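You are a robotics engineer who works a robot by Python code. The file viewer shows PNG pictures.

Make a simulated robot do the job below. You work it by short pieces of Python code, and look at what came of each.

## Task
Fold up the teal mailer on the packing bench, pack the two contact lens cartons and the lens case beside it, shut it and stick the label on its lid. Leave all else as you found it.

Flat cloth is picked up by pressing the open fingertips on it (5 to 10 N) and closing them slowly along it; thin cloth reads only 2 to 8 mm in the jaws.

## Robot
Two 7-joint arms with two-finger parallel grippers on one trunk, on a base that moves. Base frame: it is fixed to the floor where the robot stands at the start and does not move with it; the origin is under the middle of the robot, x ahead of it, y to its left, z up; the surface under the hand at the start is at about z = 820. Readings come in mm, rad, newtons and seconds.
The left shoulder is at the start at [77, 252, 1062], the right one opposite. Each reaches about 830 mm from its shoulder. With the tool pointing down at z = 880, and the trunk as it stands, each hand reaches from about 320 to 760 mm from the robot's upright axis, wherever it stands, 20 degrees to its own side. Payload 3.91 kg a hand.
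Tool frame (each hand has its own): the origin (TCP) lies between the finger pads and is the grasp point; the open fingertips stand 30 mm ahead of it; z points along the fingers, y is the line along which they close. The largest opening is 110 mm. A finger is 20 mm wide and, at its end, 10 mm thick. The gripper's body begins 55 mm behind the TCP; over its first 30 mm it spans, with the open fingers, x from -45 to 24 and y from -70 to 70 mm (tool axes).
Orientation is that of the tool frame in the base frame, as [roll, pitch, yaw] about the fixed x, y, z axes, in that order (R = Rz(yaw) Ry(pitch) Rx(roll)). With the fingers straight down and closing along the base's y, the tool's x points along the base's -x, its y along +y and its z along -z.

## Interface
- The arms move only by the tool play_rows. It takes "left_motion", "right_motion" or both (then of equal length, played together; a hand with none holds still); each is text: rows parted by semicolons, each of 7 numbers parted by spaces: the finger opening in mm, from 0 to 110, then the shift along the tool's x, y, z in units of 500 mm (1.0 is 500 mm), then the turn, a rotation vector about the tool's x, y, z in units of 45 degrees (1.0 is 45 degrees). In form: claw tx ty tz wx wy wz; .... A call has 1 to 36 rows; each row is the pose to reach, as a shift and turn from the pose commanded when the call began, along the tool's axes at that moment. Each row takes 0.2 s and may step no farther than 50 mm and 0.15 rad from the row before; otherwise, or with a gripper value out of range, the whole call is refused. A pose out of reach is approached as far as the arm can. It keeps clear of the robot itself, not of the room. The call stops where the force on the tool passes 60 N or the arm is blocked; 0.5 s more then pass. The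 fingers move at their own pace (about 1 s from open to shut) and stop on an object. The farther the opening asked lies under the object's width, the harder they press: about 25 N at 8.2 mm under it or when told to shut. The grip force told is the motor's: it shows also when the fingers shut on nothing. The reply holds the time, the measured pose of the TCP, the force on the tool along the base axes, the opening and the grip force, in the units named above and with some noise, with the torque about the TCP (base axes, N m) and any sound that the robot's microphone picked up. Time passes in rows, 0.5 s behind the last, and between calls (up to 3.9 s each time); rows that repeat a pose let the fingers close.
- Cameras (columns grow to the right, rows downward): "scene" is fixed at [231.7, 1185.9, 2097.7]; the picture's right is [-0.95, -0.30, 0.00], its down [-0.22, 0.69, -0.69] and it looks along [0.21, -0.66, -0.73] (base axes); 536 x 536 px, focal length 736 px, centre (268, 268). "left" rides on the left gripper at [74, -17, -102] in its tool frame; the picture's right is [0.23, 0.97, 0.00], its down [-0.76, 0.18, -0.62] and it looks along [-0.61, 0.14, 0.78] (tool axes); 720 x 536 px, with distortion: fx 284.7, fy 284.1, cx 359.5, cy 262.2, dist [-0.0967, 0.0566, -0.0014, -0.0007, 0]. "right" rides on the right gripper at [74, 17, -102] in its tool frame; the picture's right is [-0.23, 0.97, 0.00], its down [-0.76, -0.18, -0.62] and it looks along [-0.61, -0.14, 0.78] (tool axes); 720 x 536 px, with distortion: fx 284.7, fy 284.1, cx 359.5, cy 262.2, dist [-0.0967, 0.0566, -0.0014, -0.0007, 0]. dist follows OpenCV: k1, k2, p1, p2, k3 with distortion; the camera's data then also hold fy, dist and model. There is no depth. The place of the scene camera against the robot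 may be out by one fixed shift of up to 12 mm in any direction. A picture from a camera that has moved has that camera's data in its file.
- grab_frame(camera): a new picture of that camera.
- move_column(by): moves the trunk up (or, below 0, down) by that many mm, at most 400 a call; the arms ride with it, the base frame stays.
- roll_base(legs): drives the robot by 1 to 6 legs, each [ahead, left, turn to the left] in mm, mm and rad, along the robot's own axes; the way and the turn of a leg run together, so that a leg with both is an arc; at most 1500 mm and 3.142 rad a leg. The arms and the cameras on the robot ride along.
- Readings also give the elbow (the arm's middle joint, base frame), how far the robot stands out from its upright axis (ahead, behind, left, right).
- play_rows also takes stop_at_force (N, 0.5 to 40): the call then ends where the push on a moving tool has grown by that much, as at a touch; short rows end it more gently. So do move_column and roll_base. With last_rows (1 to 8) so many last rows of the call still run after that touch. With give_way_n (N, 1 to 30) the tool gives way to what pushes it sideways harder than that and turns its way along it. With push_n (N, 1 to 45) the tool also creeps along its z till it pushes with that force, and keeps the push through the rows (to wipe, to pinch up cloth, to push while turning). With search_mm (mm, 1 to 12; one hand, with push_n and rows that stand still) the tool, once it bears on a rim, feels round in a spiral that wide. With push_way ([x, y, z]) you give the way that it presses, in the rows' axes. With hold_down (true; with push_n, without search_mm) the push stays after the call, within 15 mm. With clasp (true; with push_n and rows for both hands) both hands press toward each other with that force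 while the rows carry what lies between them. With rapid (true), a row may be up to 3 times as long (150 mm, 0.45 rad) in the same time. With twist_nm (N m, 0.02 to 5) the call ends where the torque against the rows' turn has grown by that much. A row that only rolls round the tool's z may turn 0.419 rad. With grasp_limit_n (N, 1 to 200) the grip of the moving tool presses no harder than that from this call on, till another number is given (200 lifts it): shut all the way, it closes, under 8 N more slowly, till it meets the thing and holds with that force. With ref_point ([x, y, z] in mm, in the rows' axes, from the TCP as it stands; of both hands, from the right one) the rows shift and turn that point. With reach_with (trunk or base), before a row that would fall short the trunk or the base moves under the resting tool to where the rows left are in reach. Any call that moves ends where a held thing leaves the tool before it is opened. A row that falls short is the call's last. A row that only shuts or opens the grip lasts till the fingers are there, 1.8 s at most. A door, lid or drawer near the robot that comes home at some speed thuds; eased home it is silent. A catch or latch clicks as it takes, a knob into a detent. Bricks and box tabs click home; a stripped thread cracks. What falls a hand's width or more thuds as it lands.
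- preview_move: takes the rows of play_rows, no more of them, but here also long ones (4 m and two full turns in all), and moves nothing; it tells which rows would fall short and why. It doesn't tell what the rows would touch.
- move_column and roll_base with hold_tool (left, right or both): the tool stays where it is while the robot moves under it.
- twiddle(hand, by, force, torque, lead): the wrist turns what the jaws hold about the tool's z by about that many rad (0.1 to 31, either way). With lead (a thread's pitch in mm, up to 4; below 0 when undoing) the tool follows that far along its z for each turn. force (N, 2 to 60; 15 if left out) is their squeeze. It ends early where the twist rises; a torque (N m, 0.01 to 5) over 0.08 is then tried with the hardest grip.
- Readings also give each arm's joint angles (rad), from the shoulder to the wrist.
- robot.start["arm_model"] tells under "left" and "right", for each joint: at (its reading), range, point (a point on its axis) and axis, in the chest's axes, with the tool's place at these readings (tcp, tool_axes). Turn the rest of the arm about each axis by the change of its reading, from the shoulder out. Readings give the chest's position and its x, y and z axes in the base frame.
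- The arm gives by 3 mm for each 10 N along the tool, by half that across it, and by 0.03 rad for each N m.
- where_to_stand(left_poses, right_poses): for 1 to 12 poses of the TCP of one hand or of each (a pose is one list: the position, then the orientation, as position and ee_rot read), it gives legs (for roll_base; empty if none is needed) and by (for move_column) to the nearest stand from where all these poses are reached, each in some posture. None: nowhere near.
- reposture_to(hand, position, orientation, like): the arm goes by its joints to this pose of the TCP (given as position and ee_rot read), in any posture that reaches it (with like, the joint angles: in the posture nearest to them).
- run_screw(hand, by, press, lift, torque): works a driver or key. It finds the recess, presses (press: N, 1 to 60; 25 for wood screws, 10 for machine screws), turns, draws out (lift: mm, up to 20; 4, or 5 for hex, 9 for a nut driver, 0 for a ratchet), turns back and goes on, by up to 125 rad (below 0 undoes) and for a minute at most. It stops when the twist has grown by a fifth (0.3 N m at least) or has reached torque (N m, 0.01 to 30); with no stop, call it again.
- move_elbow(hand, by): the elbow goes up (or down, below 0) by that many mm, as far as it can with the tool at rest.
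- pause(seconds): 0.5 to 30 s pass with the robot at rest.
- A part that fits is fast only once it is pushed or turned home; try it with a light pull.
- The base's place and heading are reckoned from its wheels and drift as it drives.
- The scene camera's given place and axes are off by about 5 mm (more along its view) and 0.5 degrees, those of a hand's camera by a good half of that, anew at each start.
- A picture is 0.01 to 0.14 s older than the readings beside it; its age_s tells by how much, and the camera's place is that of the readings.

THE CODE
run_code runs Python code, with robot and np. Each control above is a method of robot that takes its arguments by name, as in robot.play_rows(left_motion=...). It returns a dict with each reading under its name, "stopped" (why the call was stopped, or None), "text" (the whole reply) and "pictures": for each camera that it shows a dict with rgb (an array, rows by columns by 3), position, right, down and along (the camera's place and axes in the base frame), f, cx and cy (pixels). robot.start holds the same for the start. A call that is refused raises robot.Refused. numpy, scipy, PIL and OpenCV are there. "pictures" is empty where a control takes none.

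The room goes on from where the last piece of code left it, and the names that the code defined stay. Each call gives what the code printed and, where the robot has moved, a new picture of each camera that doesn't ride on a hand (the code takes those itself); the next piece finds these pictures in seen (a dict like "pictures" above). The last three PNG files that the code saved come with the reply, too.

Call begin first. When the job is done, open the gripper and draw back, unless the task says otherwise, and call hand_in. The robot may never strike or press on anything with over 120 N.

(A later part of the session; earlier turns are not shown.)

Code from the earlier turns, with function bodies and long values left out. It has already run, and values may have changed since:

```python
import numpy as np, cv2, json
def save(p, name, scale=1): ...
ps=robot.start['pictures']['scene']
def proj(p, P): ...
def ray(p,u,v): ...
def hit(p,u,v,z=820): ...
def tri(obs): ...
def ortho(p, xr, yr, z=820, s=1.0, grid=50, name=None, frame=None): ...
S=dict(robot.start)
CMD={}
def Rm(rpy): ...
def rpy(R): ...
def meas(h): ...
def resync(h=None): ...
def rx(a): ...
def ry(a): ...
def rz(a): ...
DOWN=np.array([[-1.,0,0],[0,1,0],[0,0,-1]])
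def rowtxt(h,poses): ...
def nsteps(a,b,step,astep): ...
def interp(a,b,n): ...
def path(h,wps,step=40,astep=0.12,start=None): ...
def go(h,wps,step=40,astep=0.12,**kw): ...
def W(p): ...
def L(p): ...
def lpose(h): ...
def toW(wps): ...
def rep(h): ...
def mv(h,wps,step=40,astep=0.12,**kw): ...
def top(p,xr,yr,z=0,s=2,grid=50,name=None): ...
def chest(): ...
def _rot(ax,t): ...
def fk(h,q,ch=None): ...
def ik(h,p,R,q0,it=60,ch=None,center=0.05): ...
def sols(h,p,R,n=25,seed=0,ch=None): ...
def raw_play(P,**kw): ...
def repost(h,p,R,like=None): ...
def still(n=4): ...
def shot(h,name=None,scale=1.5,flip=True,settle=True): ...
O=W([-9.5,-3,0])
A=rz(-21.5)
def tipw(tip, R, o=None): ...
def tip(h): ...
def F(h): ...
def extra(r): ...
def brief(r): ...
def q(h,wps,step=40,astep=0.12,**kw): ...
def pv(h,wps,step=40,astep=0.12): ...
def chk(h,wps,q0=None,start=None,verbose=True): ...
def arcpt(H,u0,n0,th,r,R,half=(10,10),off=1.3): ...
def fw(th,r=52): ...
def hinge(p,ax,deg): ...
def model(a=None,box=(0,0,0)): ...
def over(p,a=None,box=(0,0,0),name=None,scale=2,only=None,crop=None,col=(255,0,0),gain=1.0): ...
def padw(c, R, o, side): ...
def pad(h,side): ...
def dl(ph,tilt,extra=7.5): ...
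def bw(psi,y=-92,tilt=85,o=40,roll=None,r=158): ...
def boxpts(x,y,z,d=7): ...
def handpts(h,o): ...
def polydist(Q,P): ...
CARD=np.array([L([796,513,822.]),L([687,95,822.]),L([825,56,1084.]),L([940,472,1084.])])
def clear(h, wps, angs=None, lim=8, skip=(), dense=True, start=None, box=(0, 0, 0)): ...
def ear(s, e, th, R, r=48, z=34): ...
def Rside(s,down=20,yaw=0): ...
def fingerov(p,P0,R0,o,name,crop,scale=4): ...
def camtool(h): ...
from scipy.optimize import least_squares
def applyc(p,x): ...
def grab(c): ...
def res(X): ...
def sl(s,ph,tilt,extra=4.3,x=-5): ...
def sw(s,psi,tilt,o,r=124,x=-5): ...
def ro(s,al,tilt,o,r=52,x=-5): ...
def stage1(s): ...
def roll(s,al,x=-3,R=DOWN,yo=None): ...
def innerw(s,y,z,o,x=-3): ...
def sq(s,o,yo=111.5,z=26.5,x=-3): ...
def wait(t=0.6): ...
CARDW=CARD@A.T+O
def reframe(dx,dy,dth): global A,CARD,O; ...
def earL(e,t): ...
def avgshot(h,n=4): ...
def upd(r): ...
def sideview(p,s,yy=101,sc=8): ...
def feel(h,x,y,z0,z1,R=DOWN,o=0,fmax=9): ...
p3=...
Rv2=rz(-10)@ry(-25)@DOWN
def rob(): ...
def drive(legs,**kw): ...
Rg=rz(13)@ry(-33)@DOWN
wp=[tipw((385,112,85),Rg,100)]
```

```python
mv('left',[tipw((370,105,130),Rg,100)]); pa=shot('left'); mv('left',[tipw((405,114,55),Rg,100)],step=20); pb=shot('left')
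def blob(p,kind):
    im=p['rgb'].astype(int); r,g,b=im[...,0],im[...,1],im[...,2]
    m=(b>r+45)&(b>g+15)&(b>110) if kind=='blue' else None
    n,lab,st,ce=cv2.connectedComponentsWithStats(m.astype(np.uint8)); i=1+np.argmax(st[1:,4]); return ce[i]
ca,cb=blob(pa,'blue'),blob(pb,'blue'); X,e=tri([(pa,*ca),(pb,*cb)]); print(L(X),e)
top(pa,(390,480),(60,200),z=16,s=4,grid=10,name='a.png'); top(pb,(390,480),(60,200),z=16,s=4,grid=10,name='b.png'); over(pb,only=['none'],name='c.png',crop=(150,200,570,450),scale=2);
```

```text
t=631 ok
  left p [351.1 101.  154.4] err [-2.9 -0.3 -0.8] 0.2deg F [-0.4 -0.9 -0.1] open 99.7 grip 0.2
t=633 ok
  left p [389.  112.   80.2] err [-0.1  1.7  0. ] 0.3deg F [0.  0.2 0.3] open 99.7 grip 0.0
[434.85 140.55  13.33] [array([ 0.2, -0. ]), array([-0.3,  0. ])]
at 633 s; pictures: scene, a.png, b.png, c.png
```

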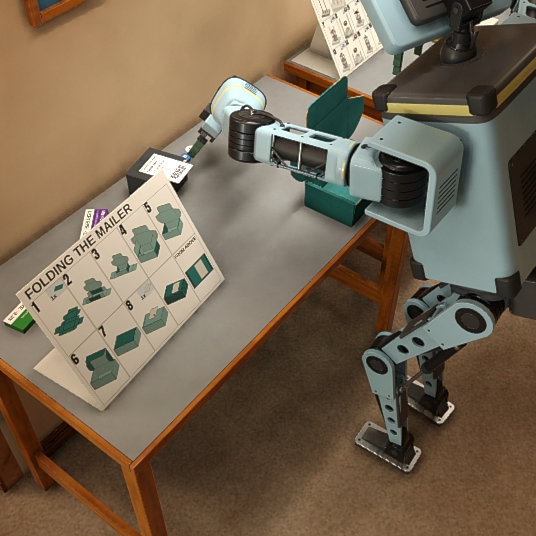

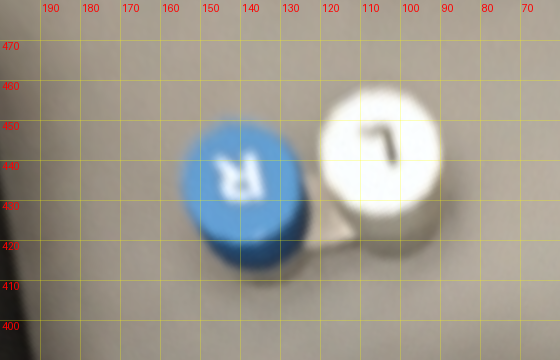

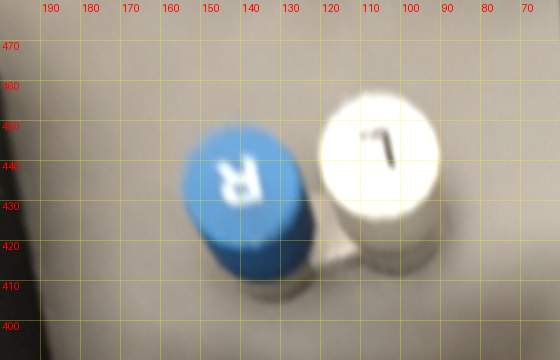

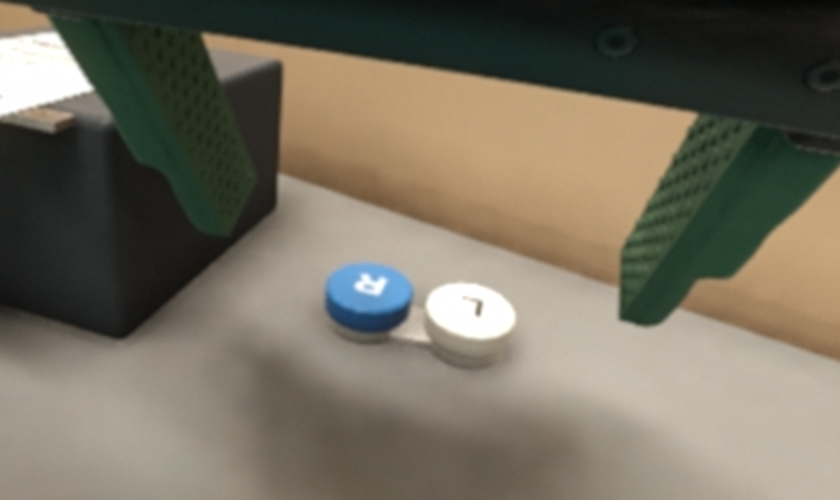

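```python
Rg=rz(12.3)@ry(-33)@DOWN
mv('left',[tipw((432,121,25),Rg,88),tipw((441,123,8),Rg,88)],step=8); wait(); print(tip('left'),F('left'))
q('left',[tipw((441,123,8),Rg,76)],grasp_limit_n=12); q('left',[tipw((441,123,8),Rg,45)],grasp_limit_n=12); wait(1); rep('left')
mv('left',[tipw((435,121,40),Rg,45)],step=8); pb=shot('left'); over(pb,only=['none'],name='c.png',crop=(150,200,570,450),scale=2);
```

```text
t=635 ok
  left p [423.8 118.5  33.7] err [-1.3 -1.   0.5] 0.2deg F [ 0.9 -0.2  0.1] open 87.6 grip 0.0
[439.67 122.08   8.12] [ 0.38 -0.19 -0.2 ]
  left p [423.7 118.6  33.3] err [-1.3 -0.9  0.1] 0.2deg F [ 0.9  1.1 -0.3] open 65.6 grip 12.2
t=640 ok
  left p [418.2 117.7  65.1] err [-0.8  0.2 -0.1] 0.2deg F [ 0.2 -0.3  0.1] open 65.6 grip 12.0
at 641 s; pictures: scene, c.png
```

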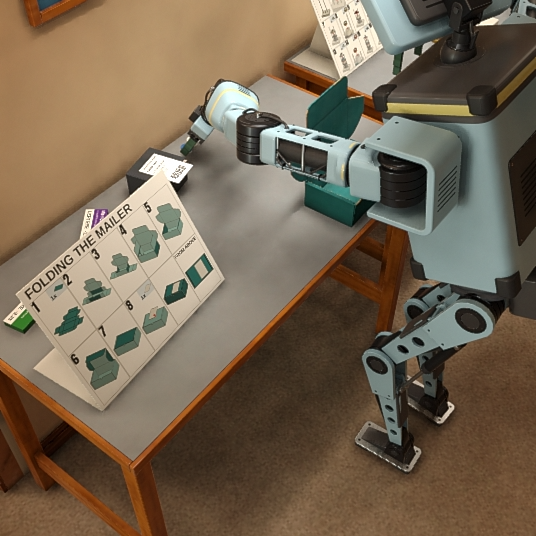

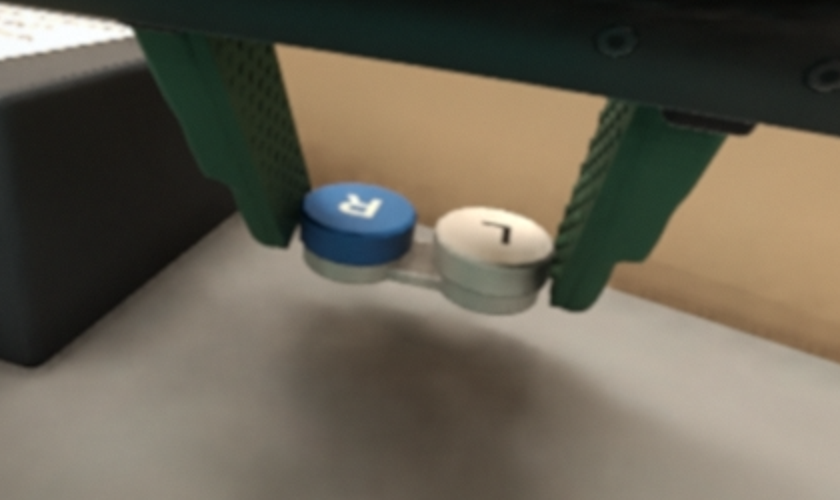

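```python
Rg0=ry(-33)@DOWN
wp=[tipw((390,125,150),Rg,45),tipw((290,200,160),Rg0,45),tipw((230,270,160),Rg0,45)]
clear('left',wp); chk('left',wp)
if pv('left',wp):
    mv('left',wp,step=25); drive([[-200,-20,0]])
    rep('left')
    wp=[tipw((20,200,150),ry(-20)@DOWN,45),tipw((15,30,140),ry(-20)@DOWN,45)]
    clear('left',wp); chk('left',wp)
    if pv('left',wp):
        mv('left',wp,step=25); pb=shot('left'); over(pb,name='c.png',crop=(100,200,620,536),scale=2,gain=1.3)
```

```text
clear: {}
rows 13 maxerr 0.0 margin,joint,row (np.float64(0.34), 4, 12) q [ 1.79  1.04 -1.48  2.17  0.95 -1.37  1.23] elbow [-35.75 542.07 343.24]
preview: every row is in reach
t=644 ok
  left p [215.1 270.5 184.3] err [ 1.5  0.5 -0.9] 0.3deg F [-0.2 -0.4 -0.1] open 65.6 grip 12.1
t=646 ok (array([-500.08,   23.84]), np.float64(-3.1202553017881307)) [532.0, 280.0, 591.0, 638.0]
  left p [ 18.  258.6 185.2] err [0. 0. 0.] 0.0deg F [-0.5  0.5 -0.9] open 65.6 grip 12.2
clear: {}
rows 8 maxerr 0.0 margin,joint,row (np.float64(0.41), 4, 0) q [ 1.97  0.33 -1.65  1.79  1.23 -1.48  1.54] elbow [-109.51  333.82  370.53]
preview: every row is in reach
t=649 ok
  left p [  3.9  31.6 167.4] err [-0.8  1.6 -0.8] 0.2deg F [-0.5 -0.2 -0.5] open 65.6 grip 12.2
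at 649 s; pictures: scene, c.png
```

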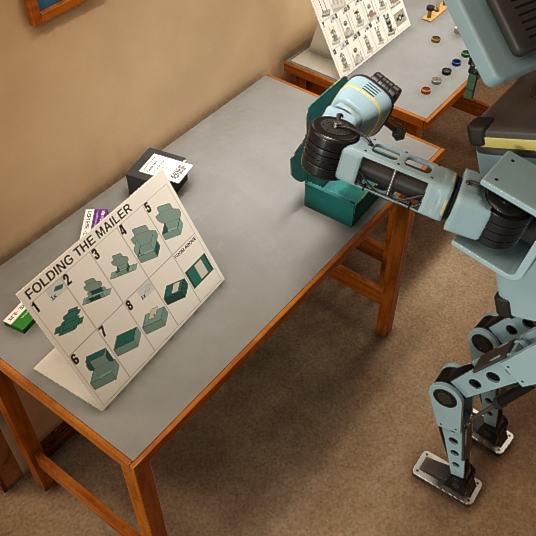

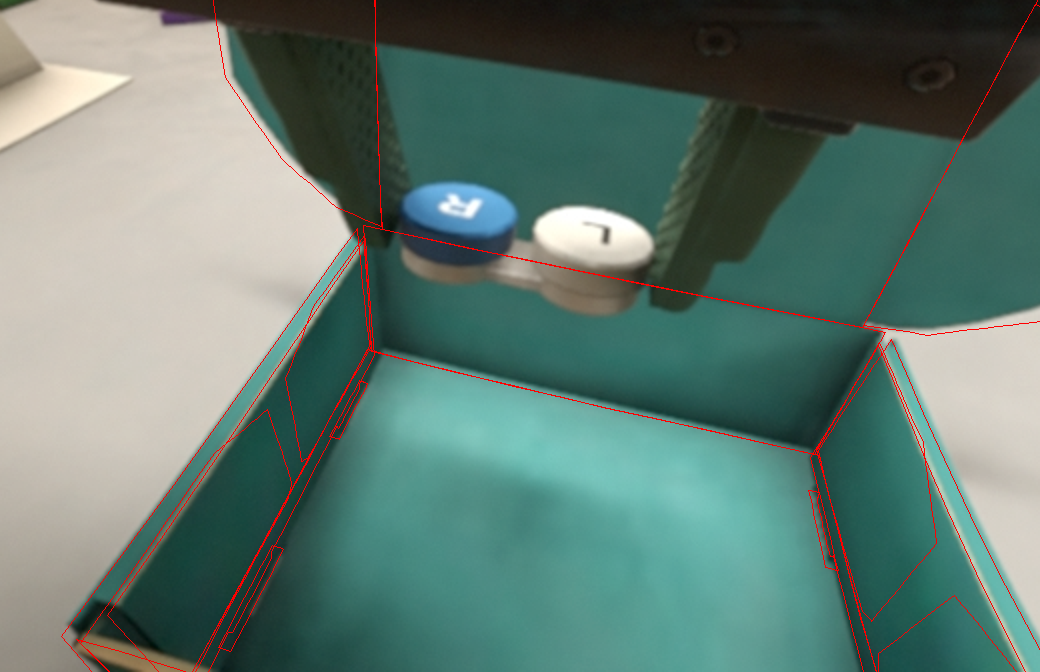

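```python
Rq=ry(-29)@DOWN
wp=[tipw((40,18,90),ry(-22)@DOWN,66),tipw((48,18,35),ry(-26)@DOWN,66),tipw((49,18,11),Rq,66)]
r_=clear('left',wp,lim=12,start=(L(CMD['left'][0]),A.T@CMD['left'][1],66))
wp=[(a,b,45) for a,b,c in wp]
if pv('left',wp) and min(v[0] for k,v in r_.items() if k[1] not in('base','table'))>4:
    mv('left',wp[:2],step=15); q('left',[tipw((49,18,16),Rq,45)],step=5)
    for z in (13,11.5,10.5,9.5):
        q('left',[tipw((49,18,z),Rq,45)],step=2); wait(); print(tip('left'),F('left'))
        if F('left')[2]>1.5: break
    pb=shot('left'); over(pb,only=['none'],name='c.png',crop=(100,200,620,536),scale=1.6,gain=1.3)
```

```text
clear: {'finger-table': (6.2, 2), 'finger-base': (4.9, 2), 'finger-B': (11.5, 2), 'cam-F': (7.0, 2)}
preview: every row is in reach
t=651 ok
  left p [33.  19.3 61.2] err [-1.9  1.3 -0.8] 0.1deg F [0.1 0.  0. ] open 65.6 grip 12.2
[47.5  19.47 12.97] [-0.22 -0.28 -0.4 ]
[47.36 19.09 12.1 ] [ 1.01 -0.2   1.1 ]
[46.45 19.6  11.6 ] [-0.16 -0.16  2.7 ]
at 656 s; pictures: scene, c.png
```

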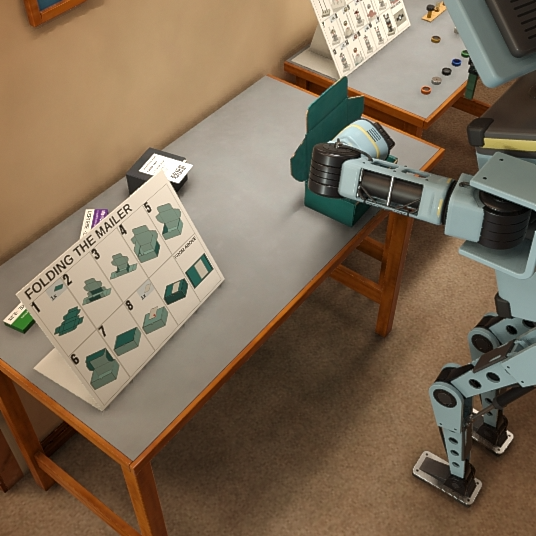

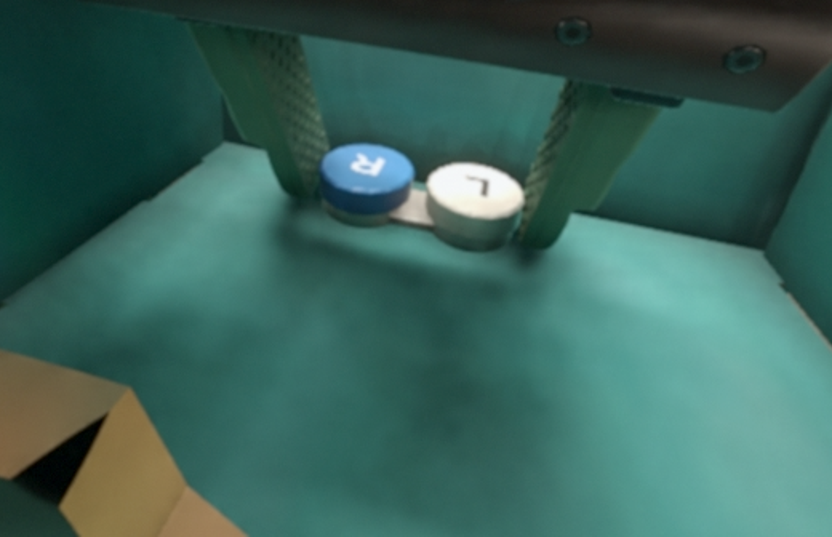

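```python
q('left',[tipw((48,18,11.5),Rq,80)],step=2,grasp_limit_n=25); wait(0.5)
mv('left',[tipw((46,18,35),ry(-26)@DOWN,80),tipw((25,18,120),ry(-20)@DOWN,80)],step=12)
pb=shot('left'); over(pb,only=['none'],name='c.png',crop=(100,200,620,536),scale=1.6,gain=1.3)
mv('left',[tipw((-60,230,190),ry(-15)@DOWN,100)])
mv('right',[tipw((-130,-230,190),DOWN,110)])
def goto(x,y,hd,**kw):
    (cx,cy),ch=rob(); d=rz(-ch)@np.array([x-cx,y-cy,0]); legs=[]
    if np.hypot(*d[:2])>2:
        n=int(np.ceil(np.hypot(*d[:2])/1400)); legs+=[[float(d[0]/n),float(d[1]/n),0]]*n
    if abs(hd-ch)>0.3: legs.append([0,0,float(np.radians(hd-ch))])
    return drive(legs,**kw)
goto(-440,1480,-70)
rep('left'); rep('right'); print(L(S['left_elbow']))
pb=shot('left','l.png',1.4)
```

```text
t=660 ok
  left p [ 12.5  18.5 147.7] err [-2.2  0.5 -0.5] 0.3deg F [ 1.  -0.3  0.6] open 79.6 grip 0.1
t=662 ok
  left p [-69.6 231.1 216.9] err [-1.8  1.1 -2.1] 0.2deg F [-0.2  0.8  0.3] open 99.9 grip 0.0
t=663 ok
  right p [-132.1 -229.3  220.7] err [-2.1  0.7  0.7] 0.2deg F [ 0.5 -0.6 -0.2] open 110.0 grip 0.1
t=679 ok (array([-458.51, 1475.04]), np.float64(-70.44279622965986)) [450.0, 280.0, 580.0, 580.0]
  left p [ -99.3 1155.2  217.1] err [0. 0. 0.] 0.0deg F [-0.5 -0.6 -0.4] open 99.9 grip 0.0
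  right p [-545.9 1032.2  218.8] err [0. 0. 0.] 0.0deg F [-0.4  0.6  0. ] open 110.0 grip 0.0
[ 107.68 1409.33  422.6 ]
at 680 s; pictures: scene, c.png, l.png
```

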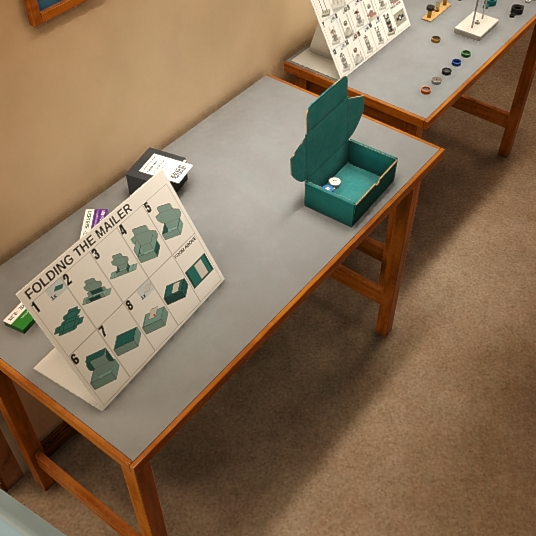

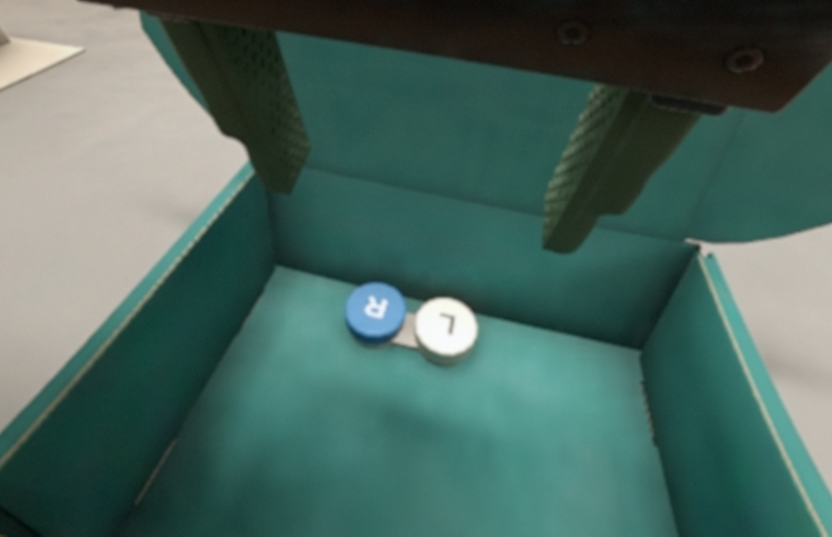

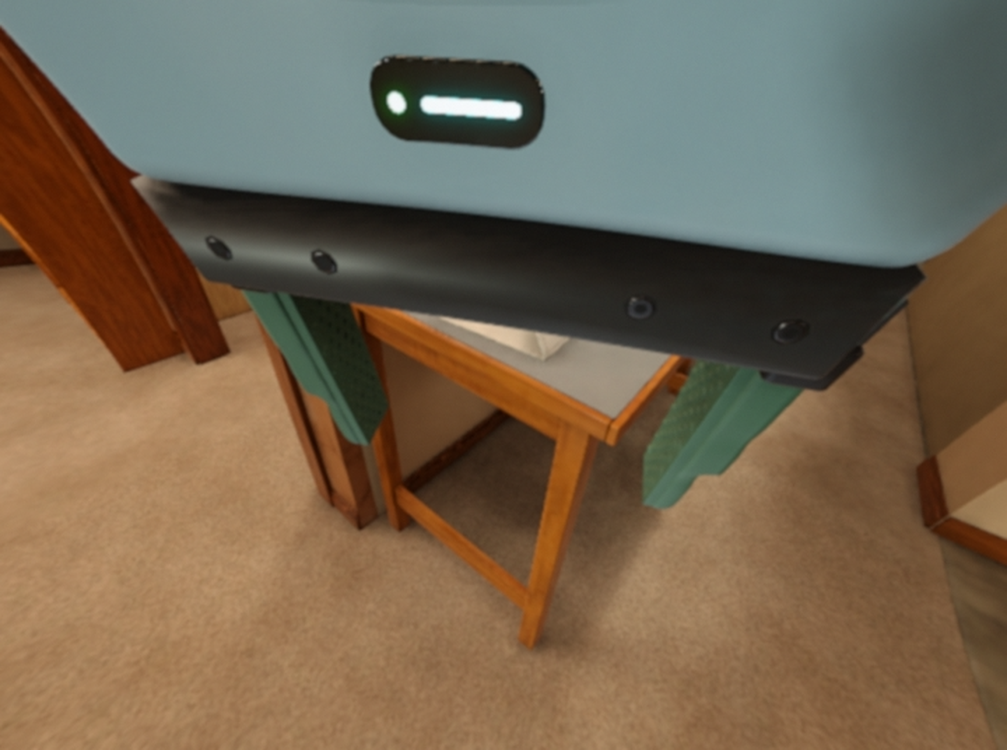

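```python
def px(p,u,v,scale,crop=(0,0),z=0):
    return L(hit(p,719-(u/scale+crop[0]),535-(v/scale+crop[1]),z+820))
for nm,uv in dict(post=(360,527),post2=(320,497),backleg=(398,529),frontleg=(528,645),rightwall=(930,527),rightwall2=(1005,565),desk=(125,370),desk2=(228,352)).items(): print(nm,px(pb,*uv,1.4,z=-820))
print('table corner',px(pb,612,425,1.4))
Rh=rz(-55)@ry(-45)@DOWN
wp=[tipw((0,1030,200),Rh,110)]
chk('left',wp)
if pv('left',wp):
    mv('left',wp); pb=shot('left','l.png',1.6); print(L(S['left_elbow']))
```

```text
post [ 567.48  888.76 -820.  ]
post2 [ 760.72  898.16 -820.  ]
backleg [ 469.78  820.32 -820.  ]
frontleg [ -33.29  853.94 -820.  ]
rightwall [-957.95 -275.26 -820.  ]
rightwall2 [-1098.97  -239.76  -820.  ]
desk [2070.45 1032.99 -820.  ]
desk2 [1873.15  667.93 -820.  ]
table corner [-75.56 890.73   0.  ]
rows 5 maxerr 0.0 margin,joint,row (np.float64(0.27), 4, 0) q [ 1.96  0.95 -1.62  2.09  0.78 -1.43  1.48] elbow [ 108.4  1394.28  367.66]
preview: every row is in reach
t=682 ok
  left p [ -11.9 1046.3  220.9] err [ 0.3 -1.1 -0.3] 0.3deg F [0.6 0.4 0.7] open 109.6 grip 0.1
[ 105.95 1391.23  402.7 ]
at 683 s; pictures: scene, l.png
```

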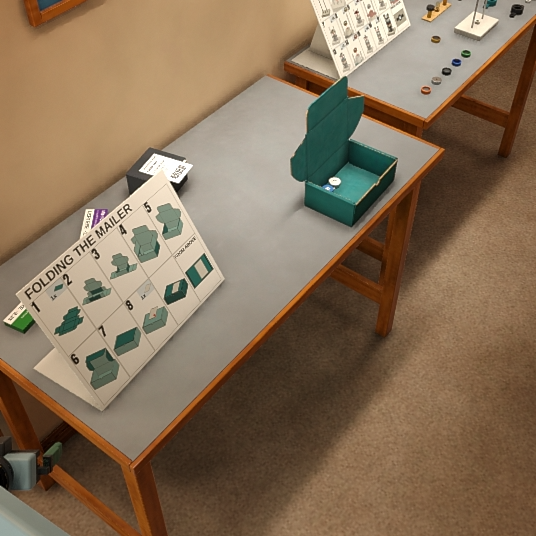

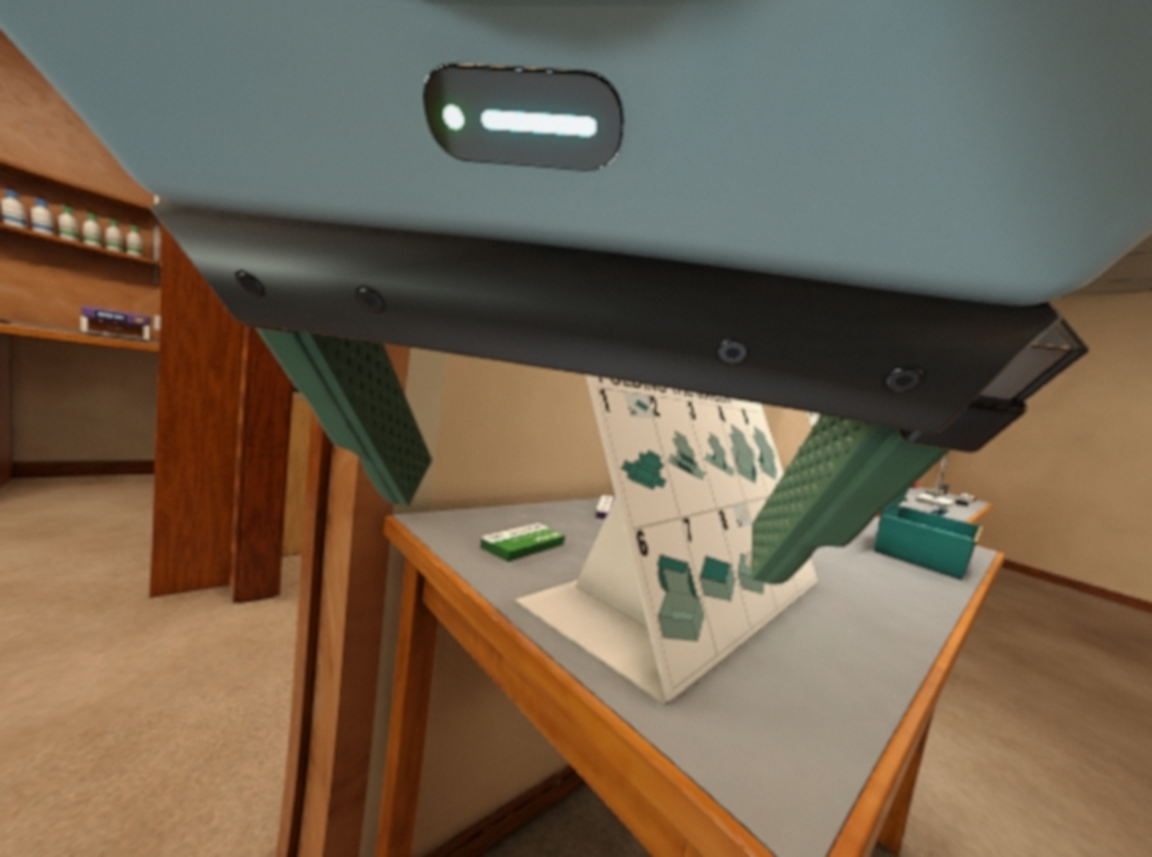

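```python
(cx,cy),ch=rob()
def rel(a,l,z): 
    (cx,cy),ch=rob(); v=rz(ch)@np.array([a,l,0]); return (cx+v[0],cy+v[1],z)
mv('left',[tipw(rel(470,225,170),rz(ch-8)@ry(-22)@DOWN,110)])
goto(30,1480,-75); goto(30,1240,-75); rep('left'); rep('right'); print(L(S['left_elbow']))
pb=shot('left','l.png',1.4); top(pb,(230,560),(420,920),z=17,s=2,name='a.png');
```

```text
t=684 ok
  left p [ -89.9 1118.2  199. ] err [ 0.7 -1.1  1.2] 0.3deg F [ 0.1 -0.1 -0.4] open 109.6 grip 0.1
t=689 ok (array([  10.13, 1472.15]), np.float64(-75.14105014973262)) [488.0, 280.0, 582.0, 579.0]
t=691 ok (array([  32.72, 1243.78]), np.float64(-75.1983459292457)) [489.0, 280.0, 581.0, 580.0]
  left p [372.4 856.1 197.1] err [0. 0. 0.] 0.0deg F [0.1 0.1 0.1] open 109.6 grip 0.1
  right p [-90.9 810.8 218.9] err [0. 0. 0.] 0.0deg F [-1.3 -0.8  0.1] open 110.0 grip 0.0
[ 595.23 1126.56  412.6 ]
at 692 s; pictures: scene, l.png, a.png
```

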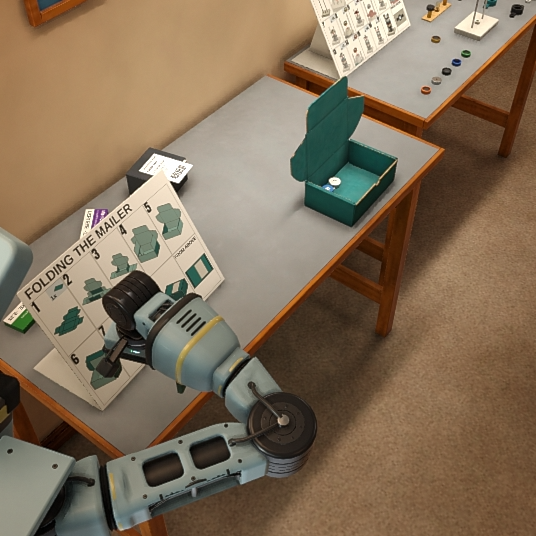

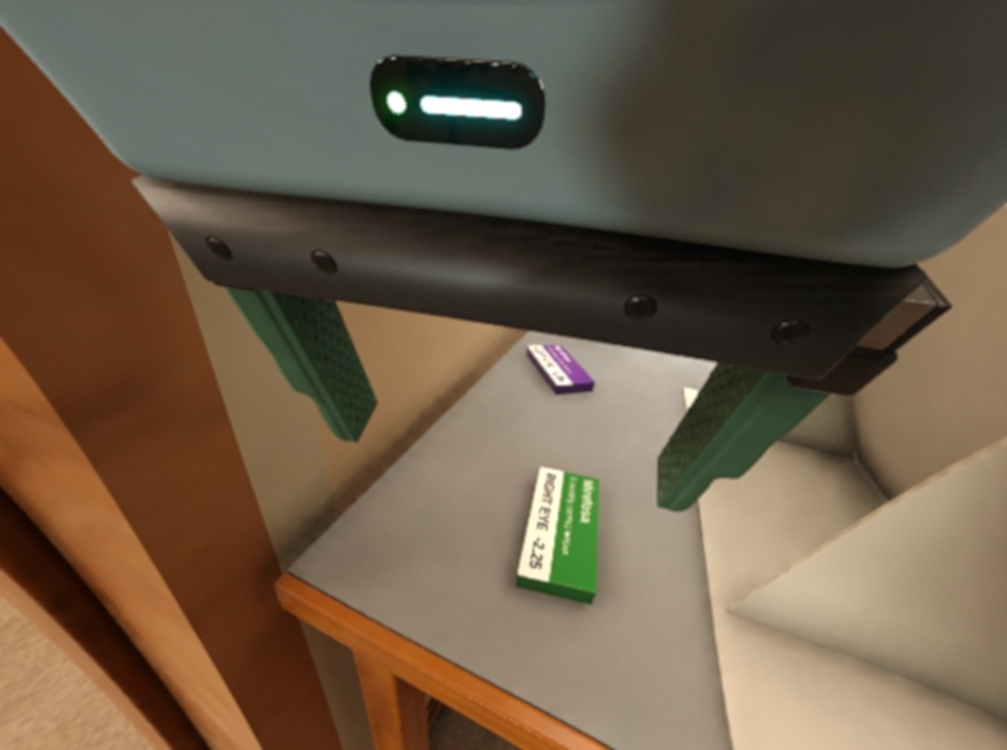

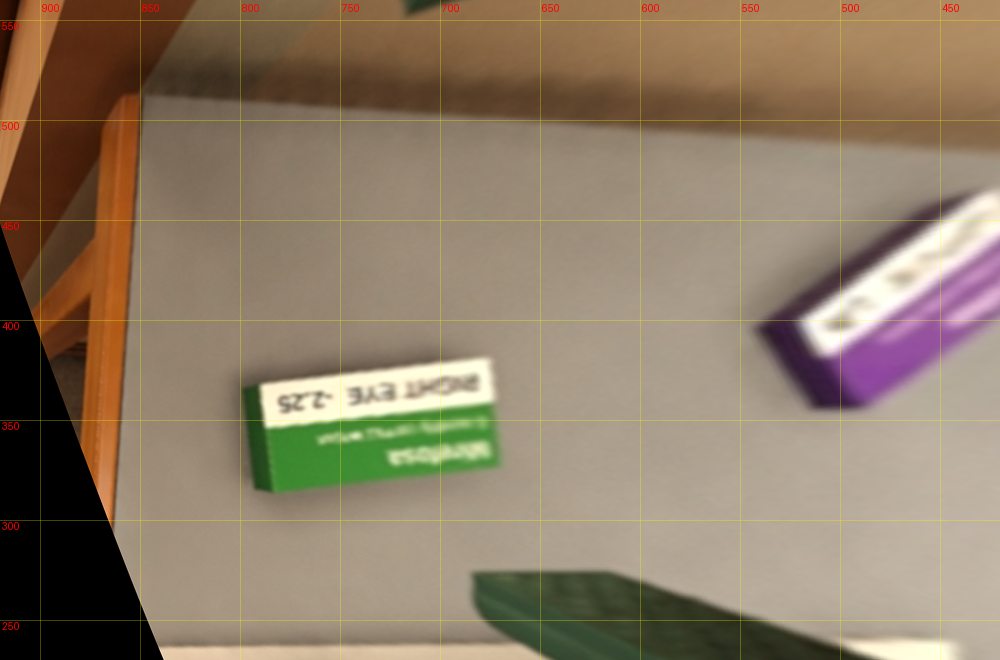

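```python
goto(-5,1310,rob()[1])
Rg=rz(-83.5)@ry(-10)@DOWN
wp=[tipw((345,745,110),Rg,100)]
chk('left',wp+[tipw((347,730,5),Rg,80)])
if pv('left',wp+[tipw((347,730,5),Rg,80)]):
    mv('left',wp,step=20); print(L(S['left_elbow'])); pa=shot('left')
    top(pa,(290,410),(650,820),z=15,s=4,grid=10,name='a.png'); top(pb,(290,410),(650,820),z=15,s=4,grid=10,name='b.png')
```

```text
t=693 ok (array([  -1.63, 1310.99]), np.float64(-74.68268391362795)) [488.0, 280.0, 582.0, 579.0]
rows 11 maxerr 0.0 margin,joint,row (np.float64(0.41), 4, 0) q [ 1.69  0.41 -1.53  1.07  1.29 -1.25  0.54] elbow [ 435.62 1056.77  279.09]
preview: every row is in reach
t=696 ok
  left p [341.9 752.7 137.9] err [-2.5  2.5 -1.6] 0.1deg F [-0.4 -0.  -0.2] open 99.9 grip 0.1
[ 458.17 1061.84  379.3 ]
at 696 s; pictures: scene, a.png, b.png
```

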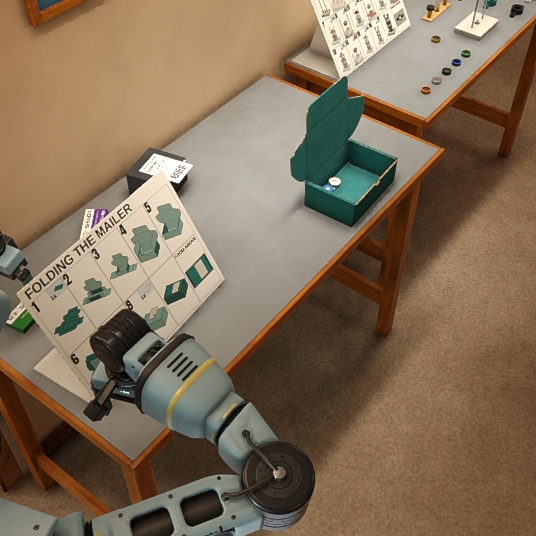

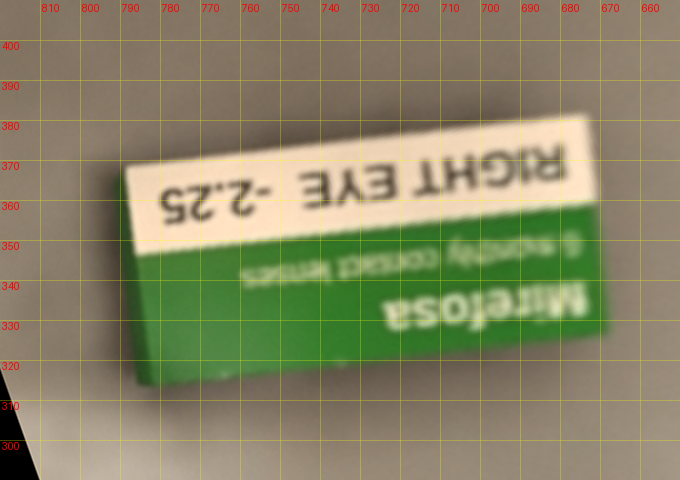

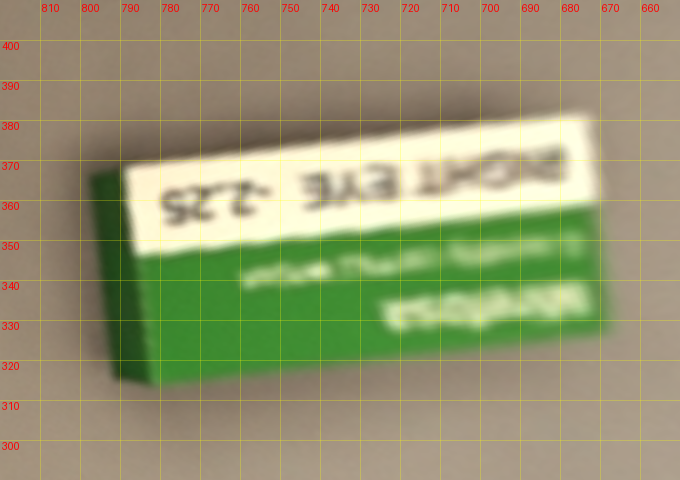

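```python
mv('left',[tipw((349,727,30),Rg,82),tipw((349,726,4.5),Rg,82)],step=10); wait(); print(tip('left'),F('left'))
q('left',[tipw((349,726,4.5),Rg,66)],grasp_limit_n=14); q('left',[tipw((349,726,4.5),Rg,35)],grasp_limit_n=14); wait(1); rep('left')
mv('left',[tipw((349,728,40),Rg,35)],step=8); mv('left',[tipw((340,770,170),Rg,35)],step=20); pb=shot('left'); over(pb,only=['none'],name='c.png',crop=(150,200,570,536),scale=1.6);
```

```text
t=699 ok
  left p [347.6 731.   34. ] err [-0.9 -0.2 -0. ] 0.2deg F [ 0.  -0.4  0.1] open 81.7 grip 0.1
[348.   725.67   4.87] [-1.33 -0.11 -0.1 ]
  left p [346.8 730.3  34. ] err [-1.6 -0.8 -0. ] 0.2deg F [-0.4  1.   0.6] open 53.4 grip 14.2
t=704 ok
  left p [347.2 734.   69.7] err [-1.2  0.9  0.2] 0.2deg F [-0.6  0.  -0.8] open 53.4 grip 13.5
t=706 ok
  left p [339.9 775.6 199.6] err [0.5 0.4 0.1] 0.2deg F [ 0.6 -0.6  0.3] open 53.4 grip 14.2
at 707 s; pictures: scene, c.png
```

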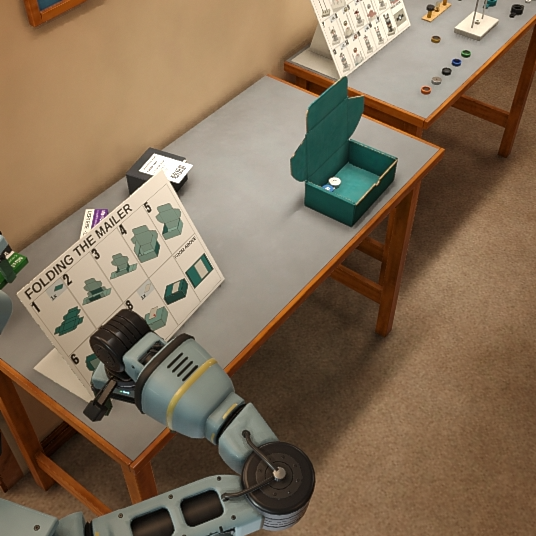

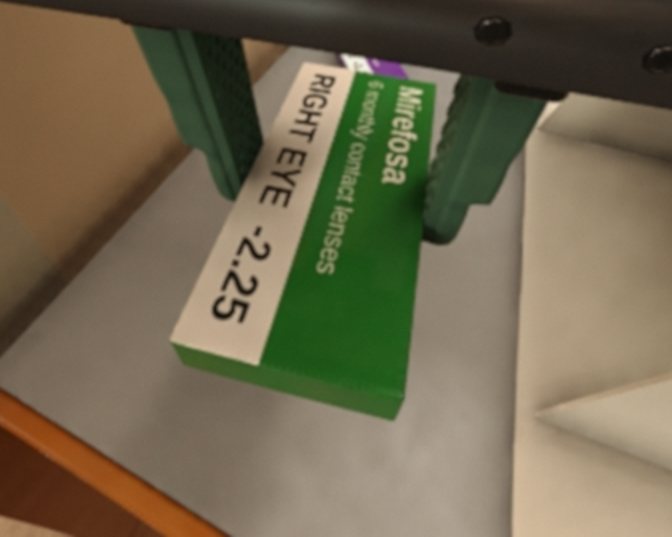

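```python
def goback():
    (cx,cy),ch=rob()
    goto(cx,1560,ch)
    p,R=lpose('left')
    mv('left',[tipw(rel(440,230,180),R)],step=20)
    goto(-470,1520,-3)
    goto(-490,150,-3)
goback(); rep('left'); rep('right')
pb=shot('left','l.png',1.4); top(pb,(-150,250),(-150,600),z=0,s=1.6,name='a.png'); pr=shot('right'); over(pr,name='b.png',crop=(0,200,720,536),scale=1.6);
```

```text
t=709 ok (array([  -8.82, 1551.88]), np.float64(-74.8545712521672)) [641.0, 280.0, 480.0, 580.0]
t=711 ok
  left p [ 327.5 1192.2  210.8] err [ 0.  -0.4  1.3] 0.2deg F [0.7 0.2 0.2] open 53.4 grip 14.1
t=719 ok (array([-469.36, 1521.13]), np.float64(-2.0889312705526493)) [471.0, 280.0, 574.0, 579.0]
t=731 ok (array([-461.36,  170.78]), np.float64(-1.6305650344479936)) [471.0, 280.0, 573.0, 580.0]
  left p [-22.  381.1 210.6] err [0. 0. 0.] 0.0deg F [ 0.1 -1.  -0.5] open 53.4 grip 13.6
  right p [-85.7 -73.8 218.3] err [0. 0. 0.] 0.0deg F [-0.7  0.2  0.1] open 110.0 grip 0.1
at 732 s; pictures: scene, l.png, a.png, b.png
```

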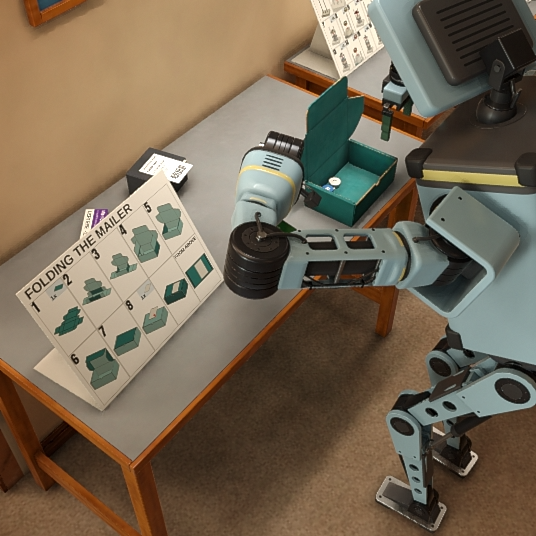

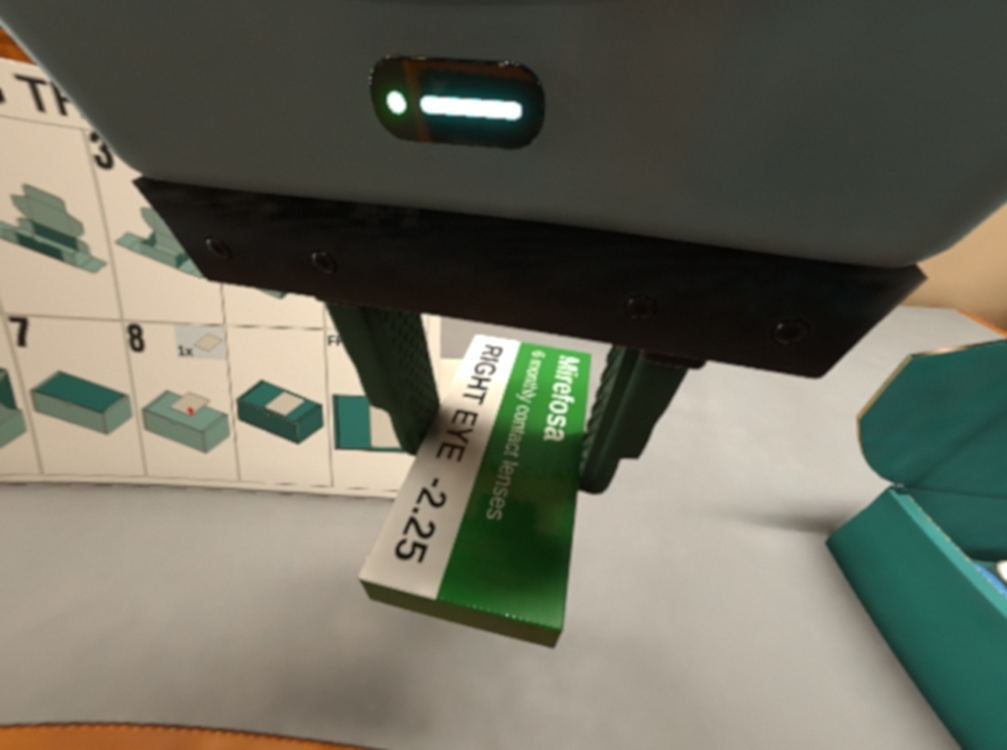

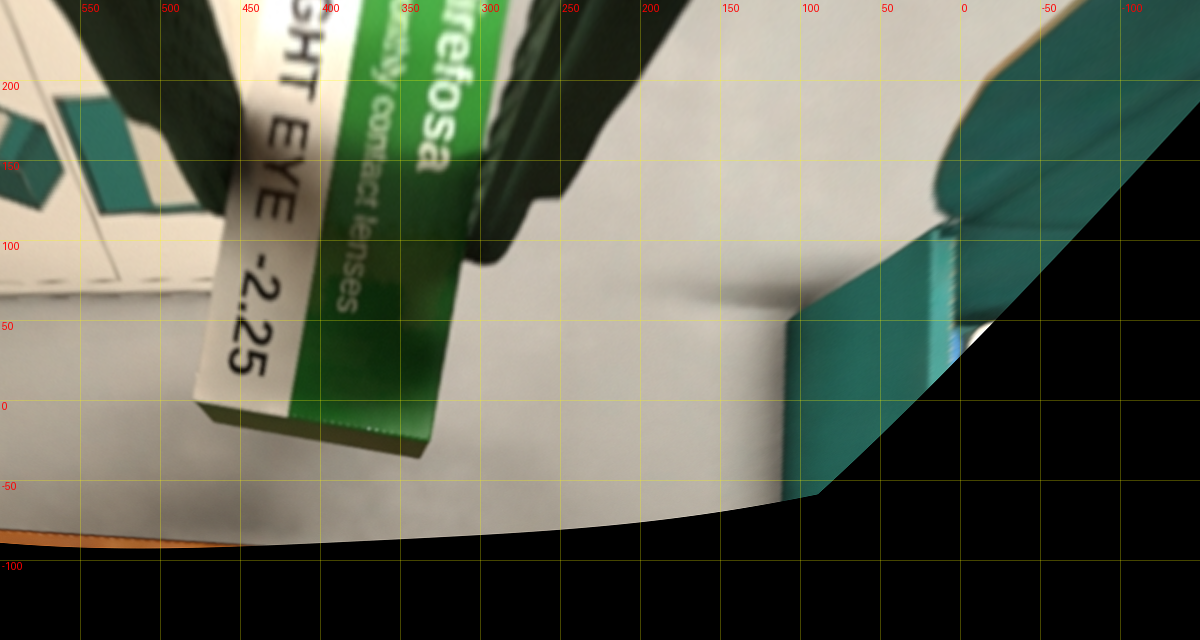

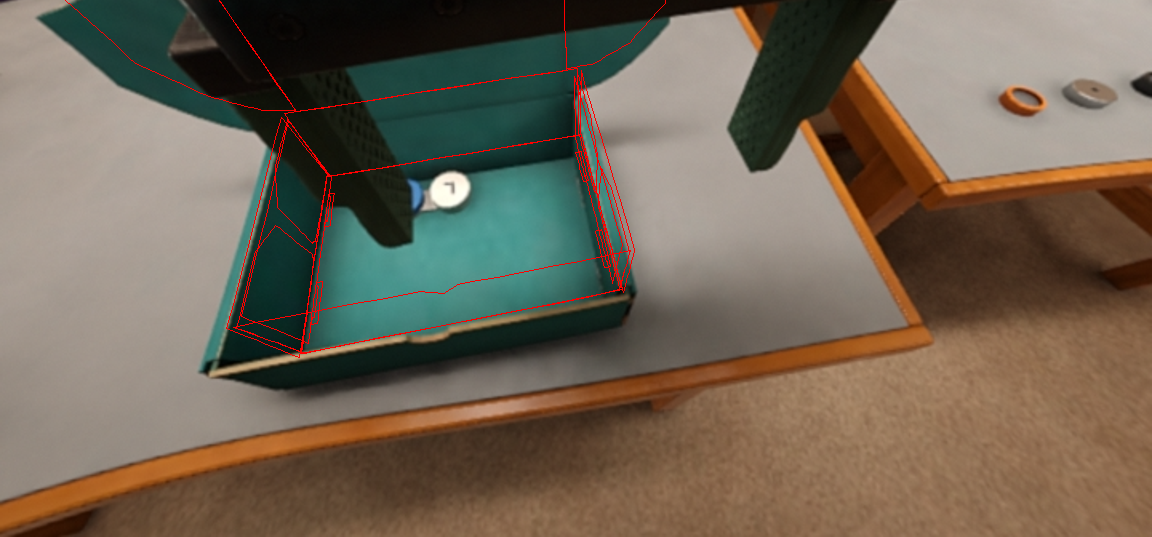

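```python
def fitbox(obs,apply=True):
    # obs: (pic,u,v,scale,crop,modelpoint)
    def res(x):
        r=[]
        for p,u,v,sc,cr,P in obs:
            t=np.array([719,535])-(np.array([u,v])/sc+np.array(cr[:2])-0.5)
            r+=list(proj(p,W(rz(x[2])@np.array(P,float)+[x[0],x[1],0]))-t)
        return np.array(r)
    s=least_squares(res,np.zeros(3)); print('fit',s.x,'res',res(s.x))
    if apply: reframe(*s.x)
    return s.x
def reframe_keep(x):  # odometry drift: room moves with the box
    global CARDW
    pass
Cl=CARD.copy()
fitbox([(pr,211,374,1.6,(0,200),(-70.5,106,76)),(pr,627,296,1.6,(0,200),(-70.5,-106,76)),(pr,575,158,1.6,(0,200),(67,-101,2.5)),(pr,428,335,1.6,(0,200),(-70.5,0,72))])
CARD=Cl; CARDW=CARD@A.T+O
mv('right',[tipw((-90,-260,190),DOWN,110)])
RL=rz(-90)@ry(-10)@DOWN
wp=[tipw((-30,200,150),rz(-60)@ry(-10)@DOWN),tipw((-20,60,130),RL),tipw((-14,-15,105),RL)]
clear('left',[(a,b,54) for a,b,c in wp]); chk('left',wp+[tipw((-11,-18,7),RL)])
if pv('left',wp+[tipw((-11,-18,7),RL)]):
    mv('left',wp,step=25); pb=shot('left'); over(pb,name='c.png',crop=(100,200,620,536),scale=2,gain=1.3)
```

```text
fit [-21.52   5.35  -1.21] res [ 2.18  0.71 -1.87  0.44  0.48 -1.09 -0.85  0.51]
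t=734 ok
  right p [ -93.4 -259.   220.7] err [-3.4  1.   0.7] 0.2deg F [ 0.5 -0.7  0.4] open 110.0 grip 0.1
clear: {}
rows 18 maxerr 0.0 margin,joint,row (np.float64(0.22), 2, 17) q [ 1.66 -0.18 -1.64  1.21  1.33 -1.29 -0.16] elbow [-85.97 316.82 265.56]
preview: every row is in reach
t=738 ok
  left p [-13.9  -8.1 134. ] err [ 0.1  1.7 -0.5] 0.1deg F [ 0.3 -0.1 -0.4] open 53.4 grip 14.8
at 738 s; pictures: scene, c.png
```

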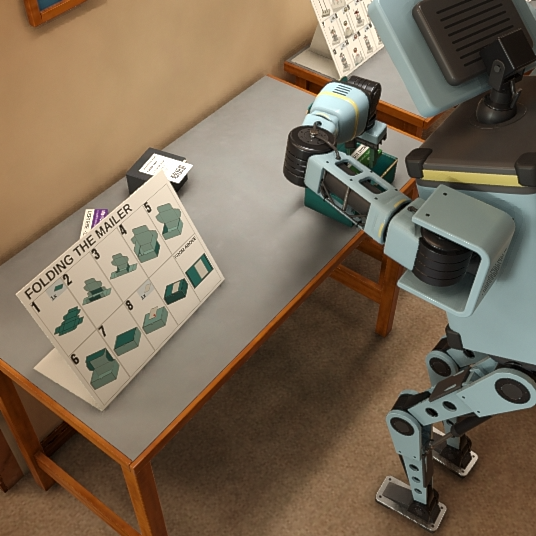

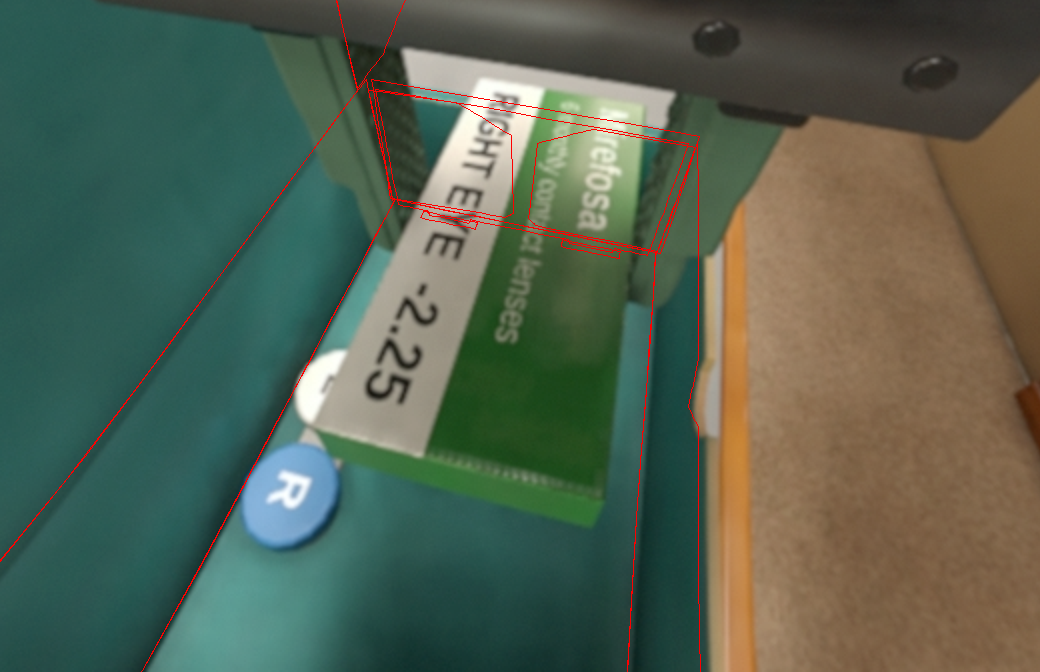

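```python
def lower(h,x,y,zs,R,f=1.8):
    for z in zs:
        q(h,[tipw((x,y,z),R)],step=2); wait(); print(tip(h),F(h))
        if F(h)[2]>f: return z
    return z
mv('left',[tipw((-14,-20,60),RL),tipw((-13.5,-20,14),RL)],step=10)
z=lower('left',-13.5,-20,(10,8.5,7.5,6.5,5.5),RL)
q('left',[tipw((-13.5,-20,z+0.5),RL,63)]); wait()
mv('left',[tipw((-14,-18,40),RL,63),tipw((-18,-10,125),RL,63)],step=12)
pb=shot('left'); over(pb,only=['none'],name='c.png',crop=(100,200,620,536),scale=1.6,gain=1.3); top(pb,(-80,80),(-110,110),z=17,s=3,grid=20,name='a.png');
```

```text
t=741 ok
  left p [-14.3 -12.6  43.8] err [-0.8  2.2  0.3] 0.1deg F [0.1 0.6 0.9] open 53.4 grip 14.3
[-13.53 -17.51   9.66] [-0.44  0.06 -0.6 ]
[-14.99 -17.27   8.06] [-0.23  0.98  0.1 ]
[-13.68 -18.27   7.47] [-0.29  0.22  1.7 ]
[-13.65 -18.36   7.47] [-0.24  1.29  5.3 ]
t=750 ok
  left p [-19.1  -3.  154.2] err [-1.1  1.8 -0.3] 0.2deg F [-0.2 -0.5  0.6] open 63.7 grip 0.0
at 750 s; pictures: scene, c.png, a.png
```

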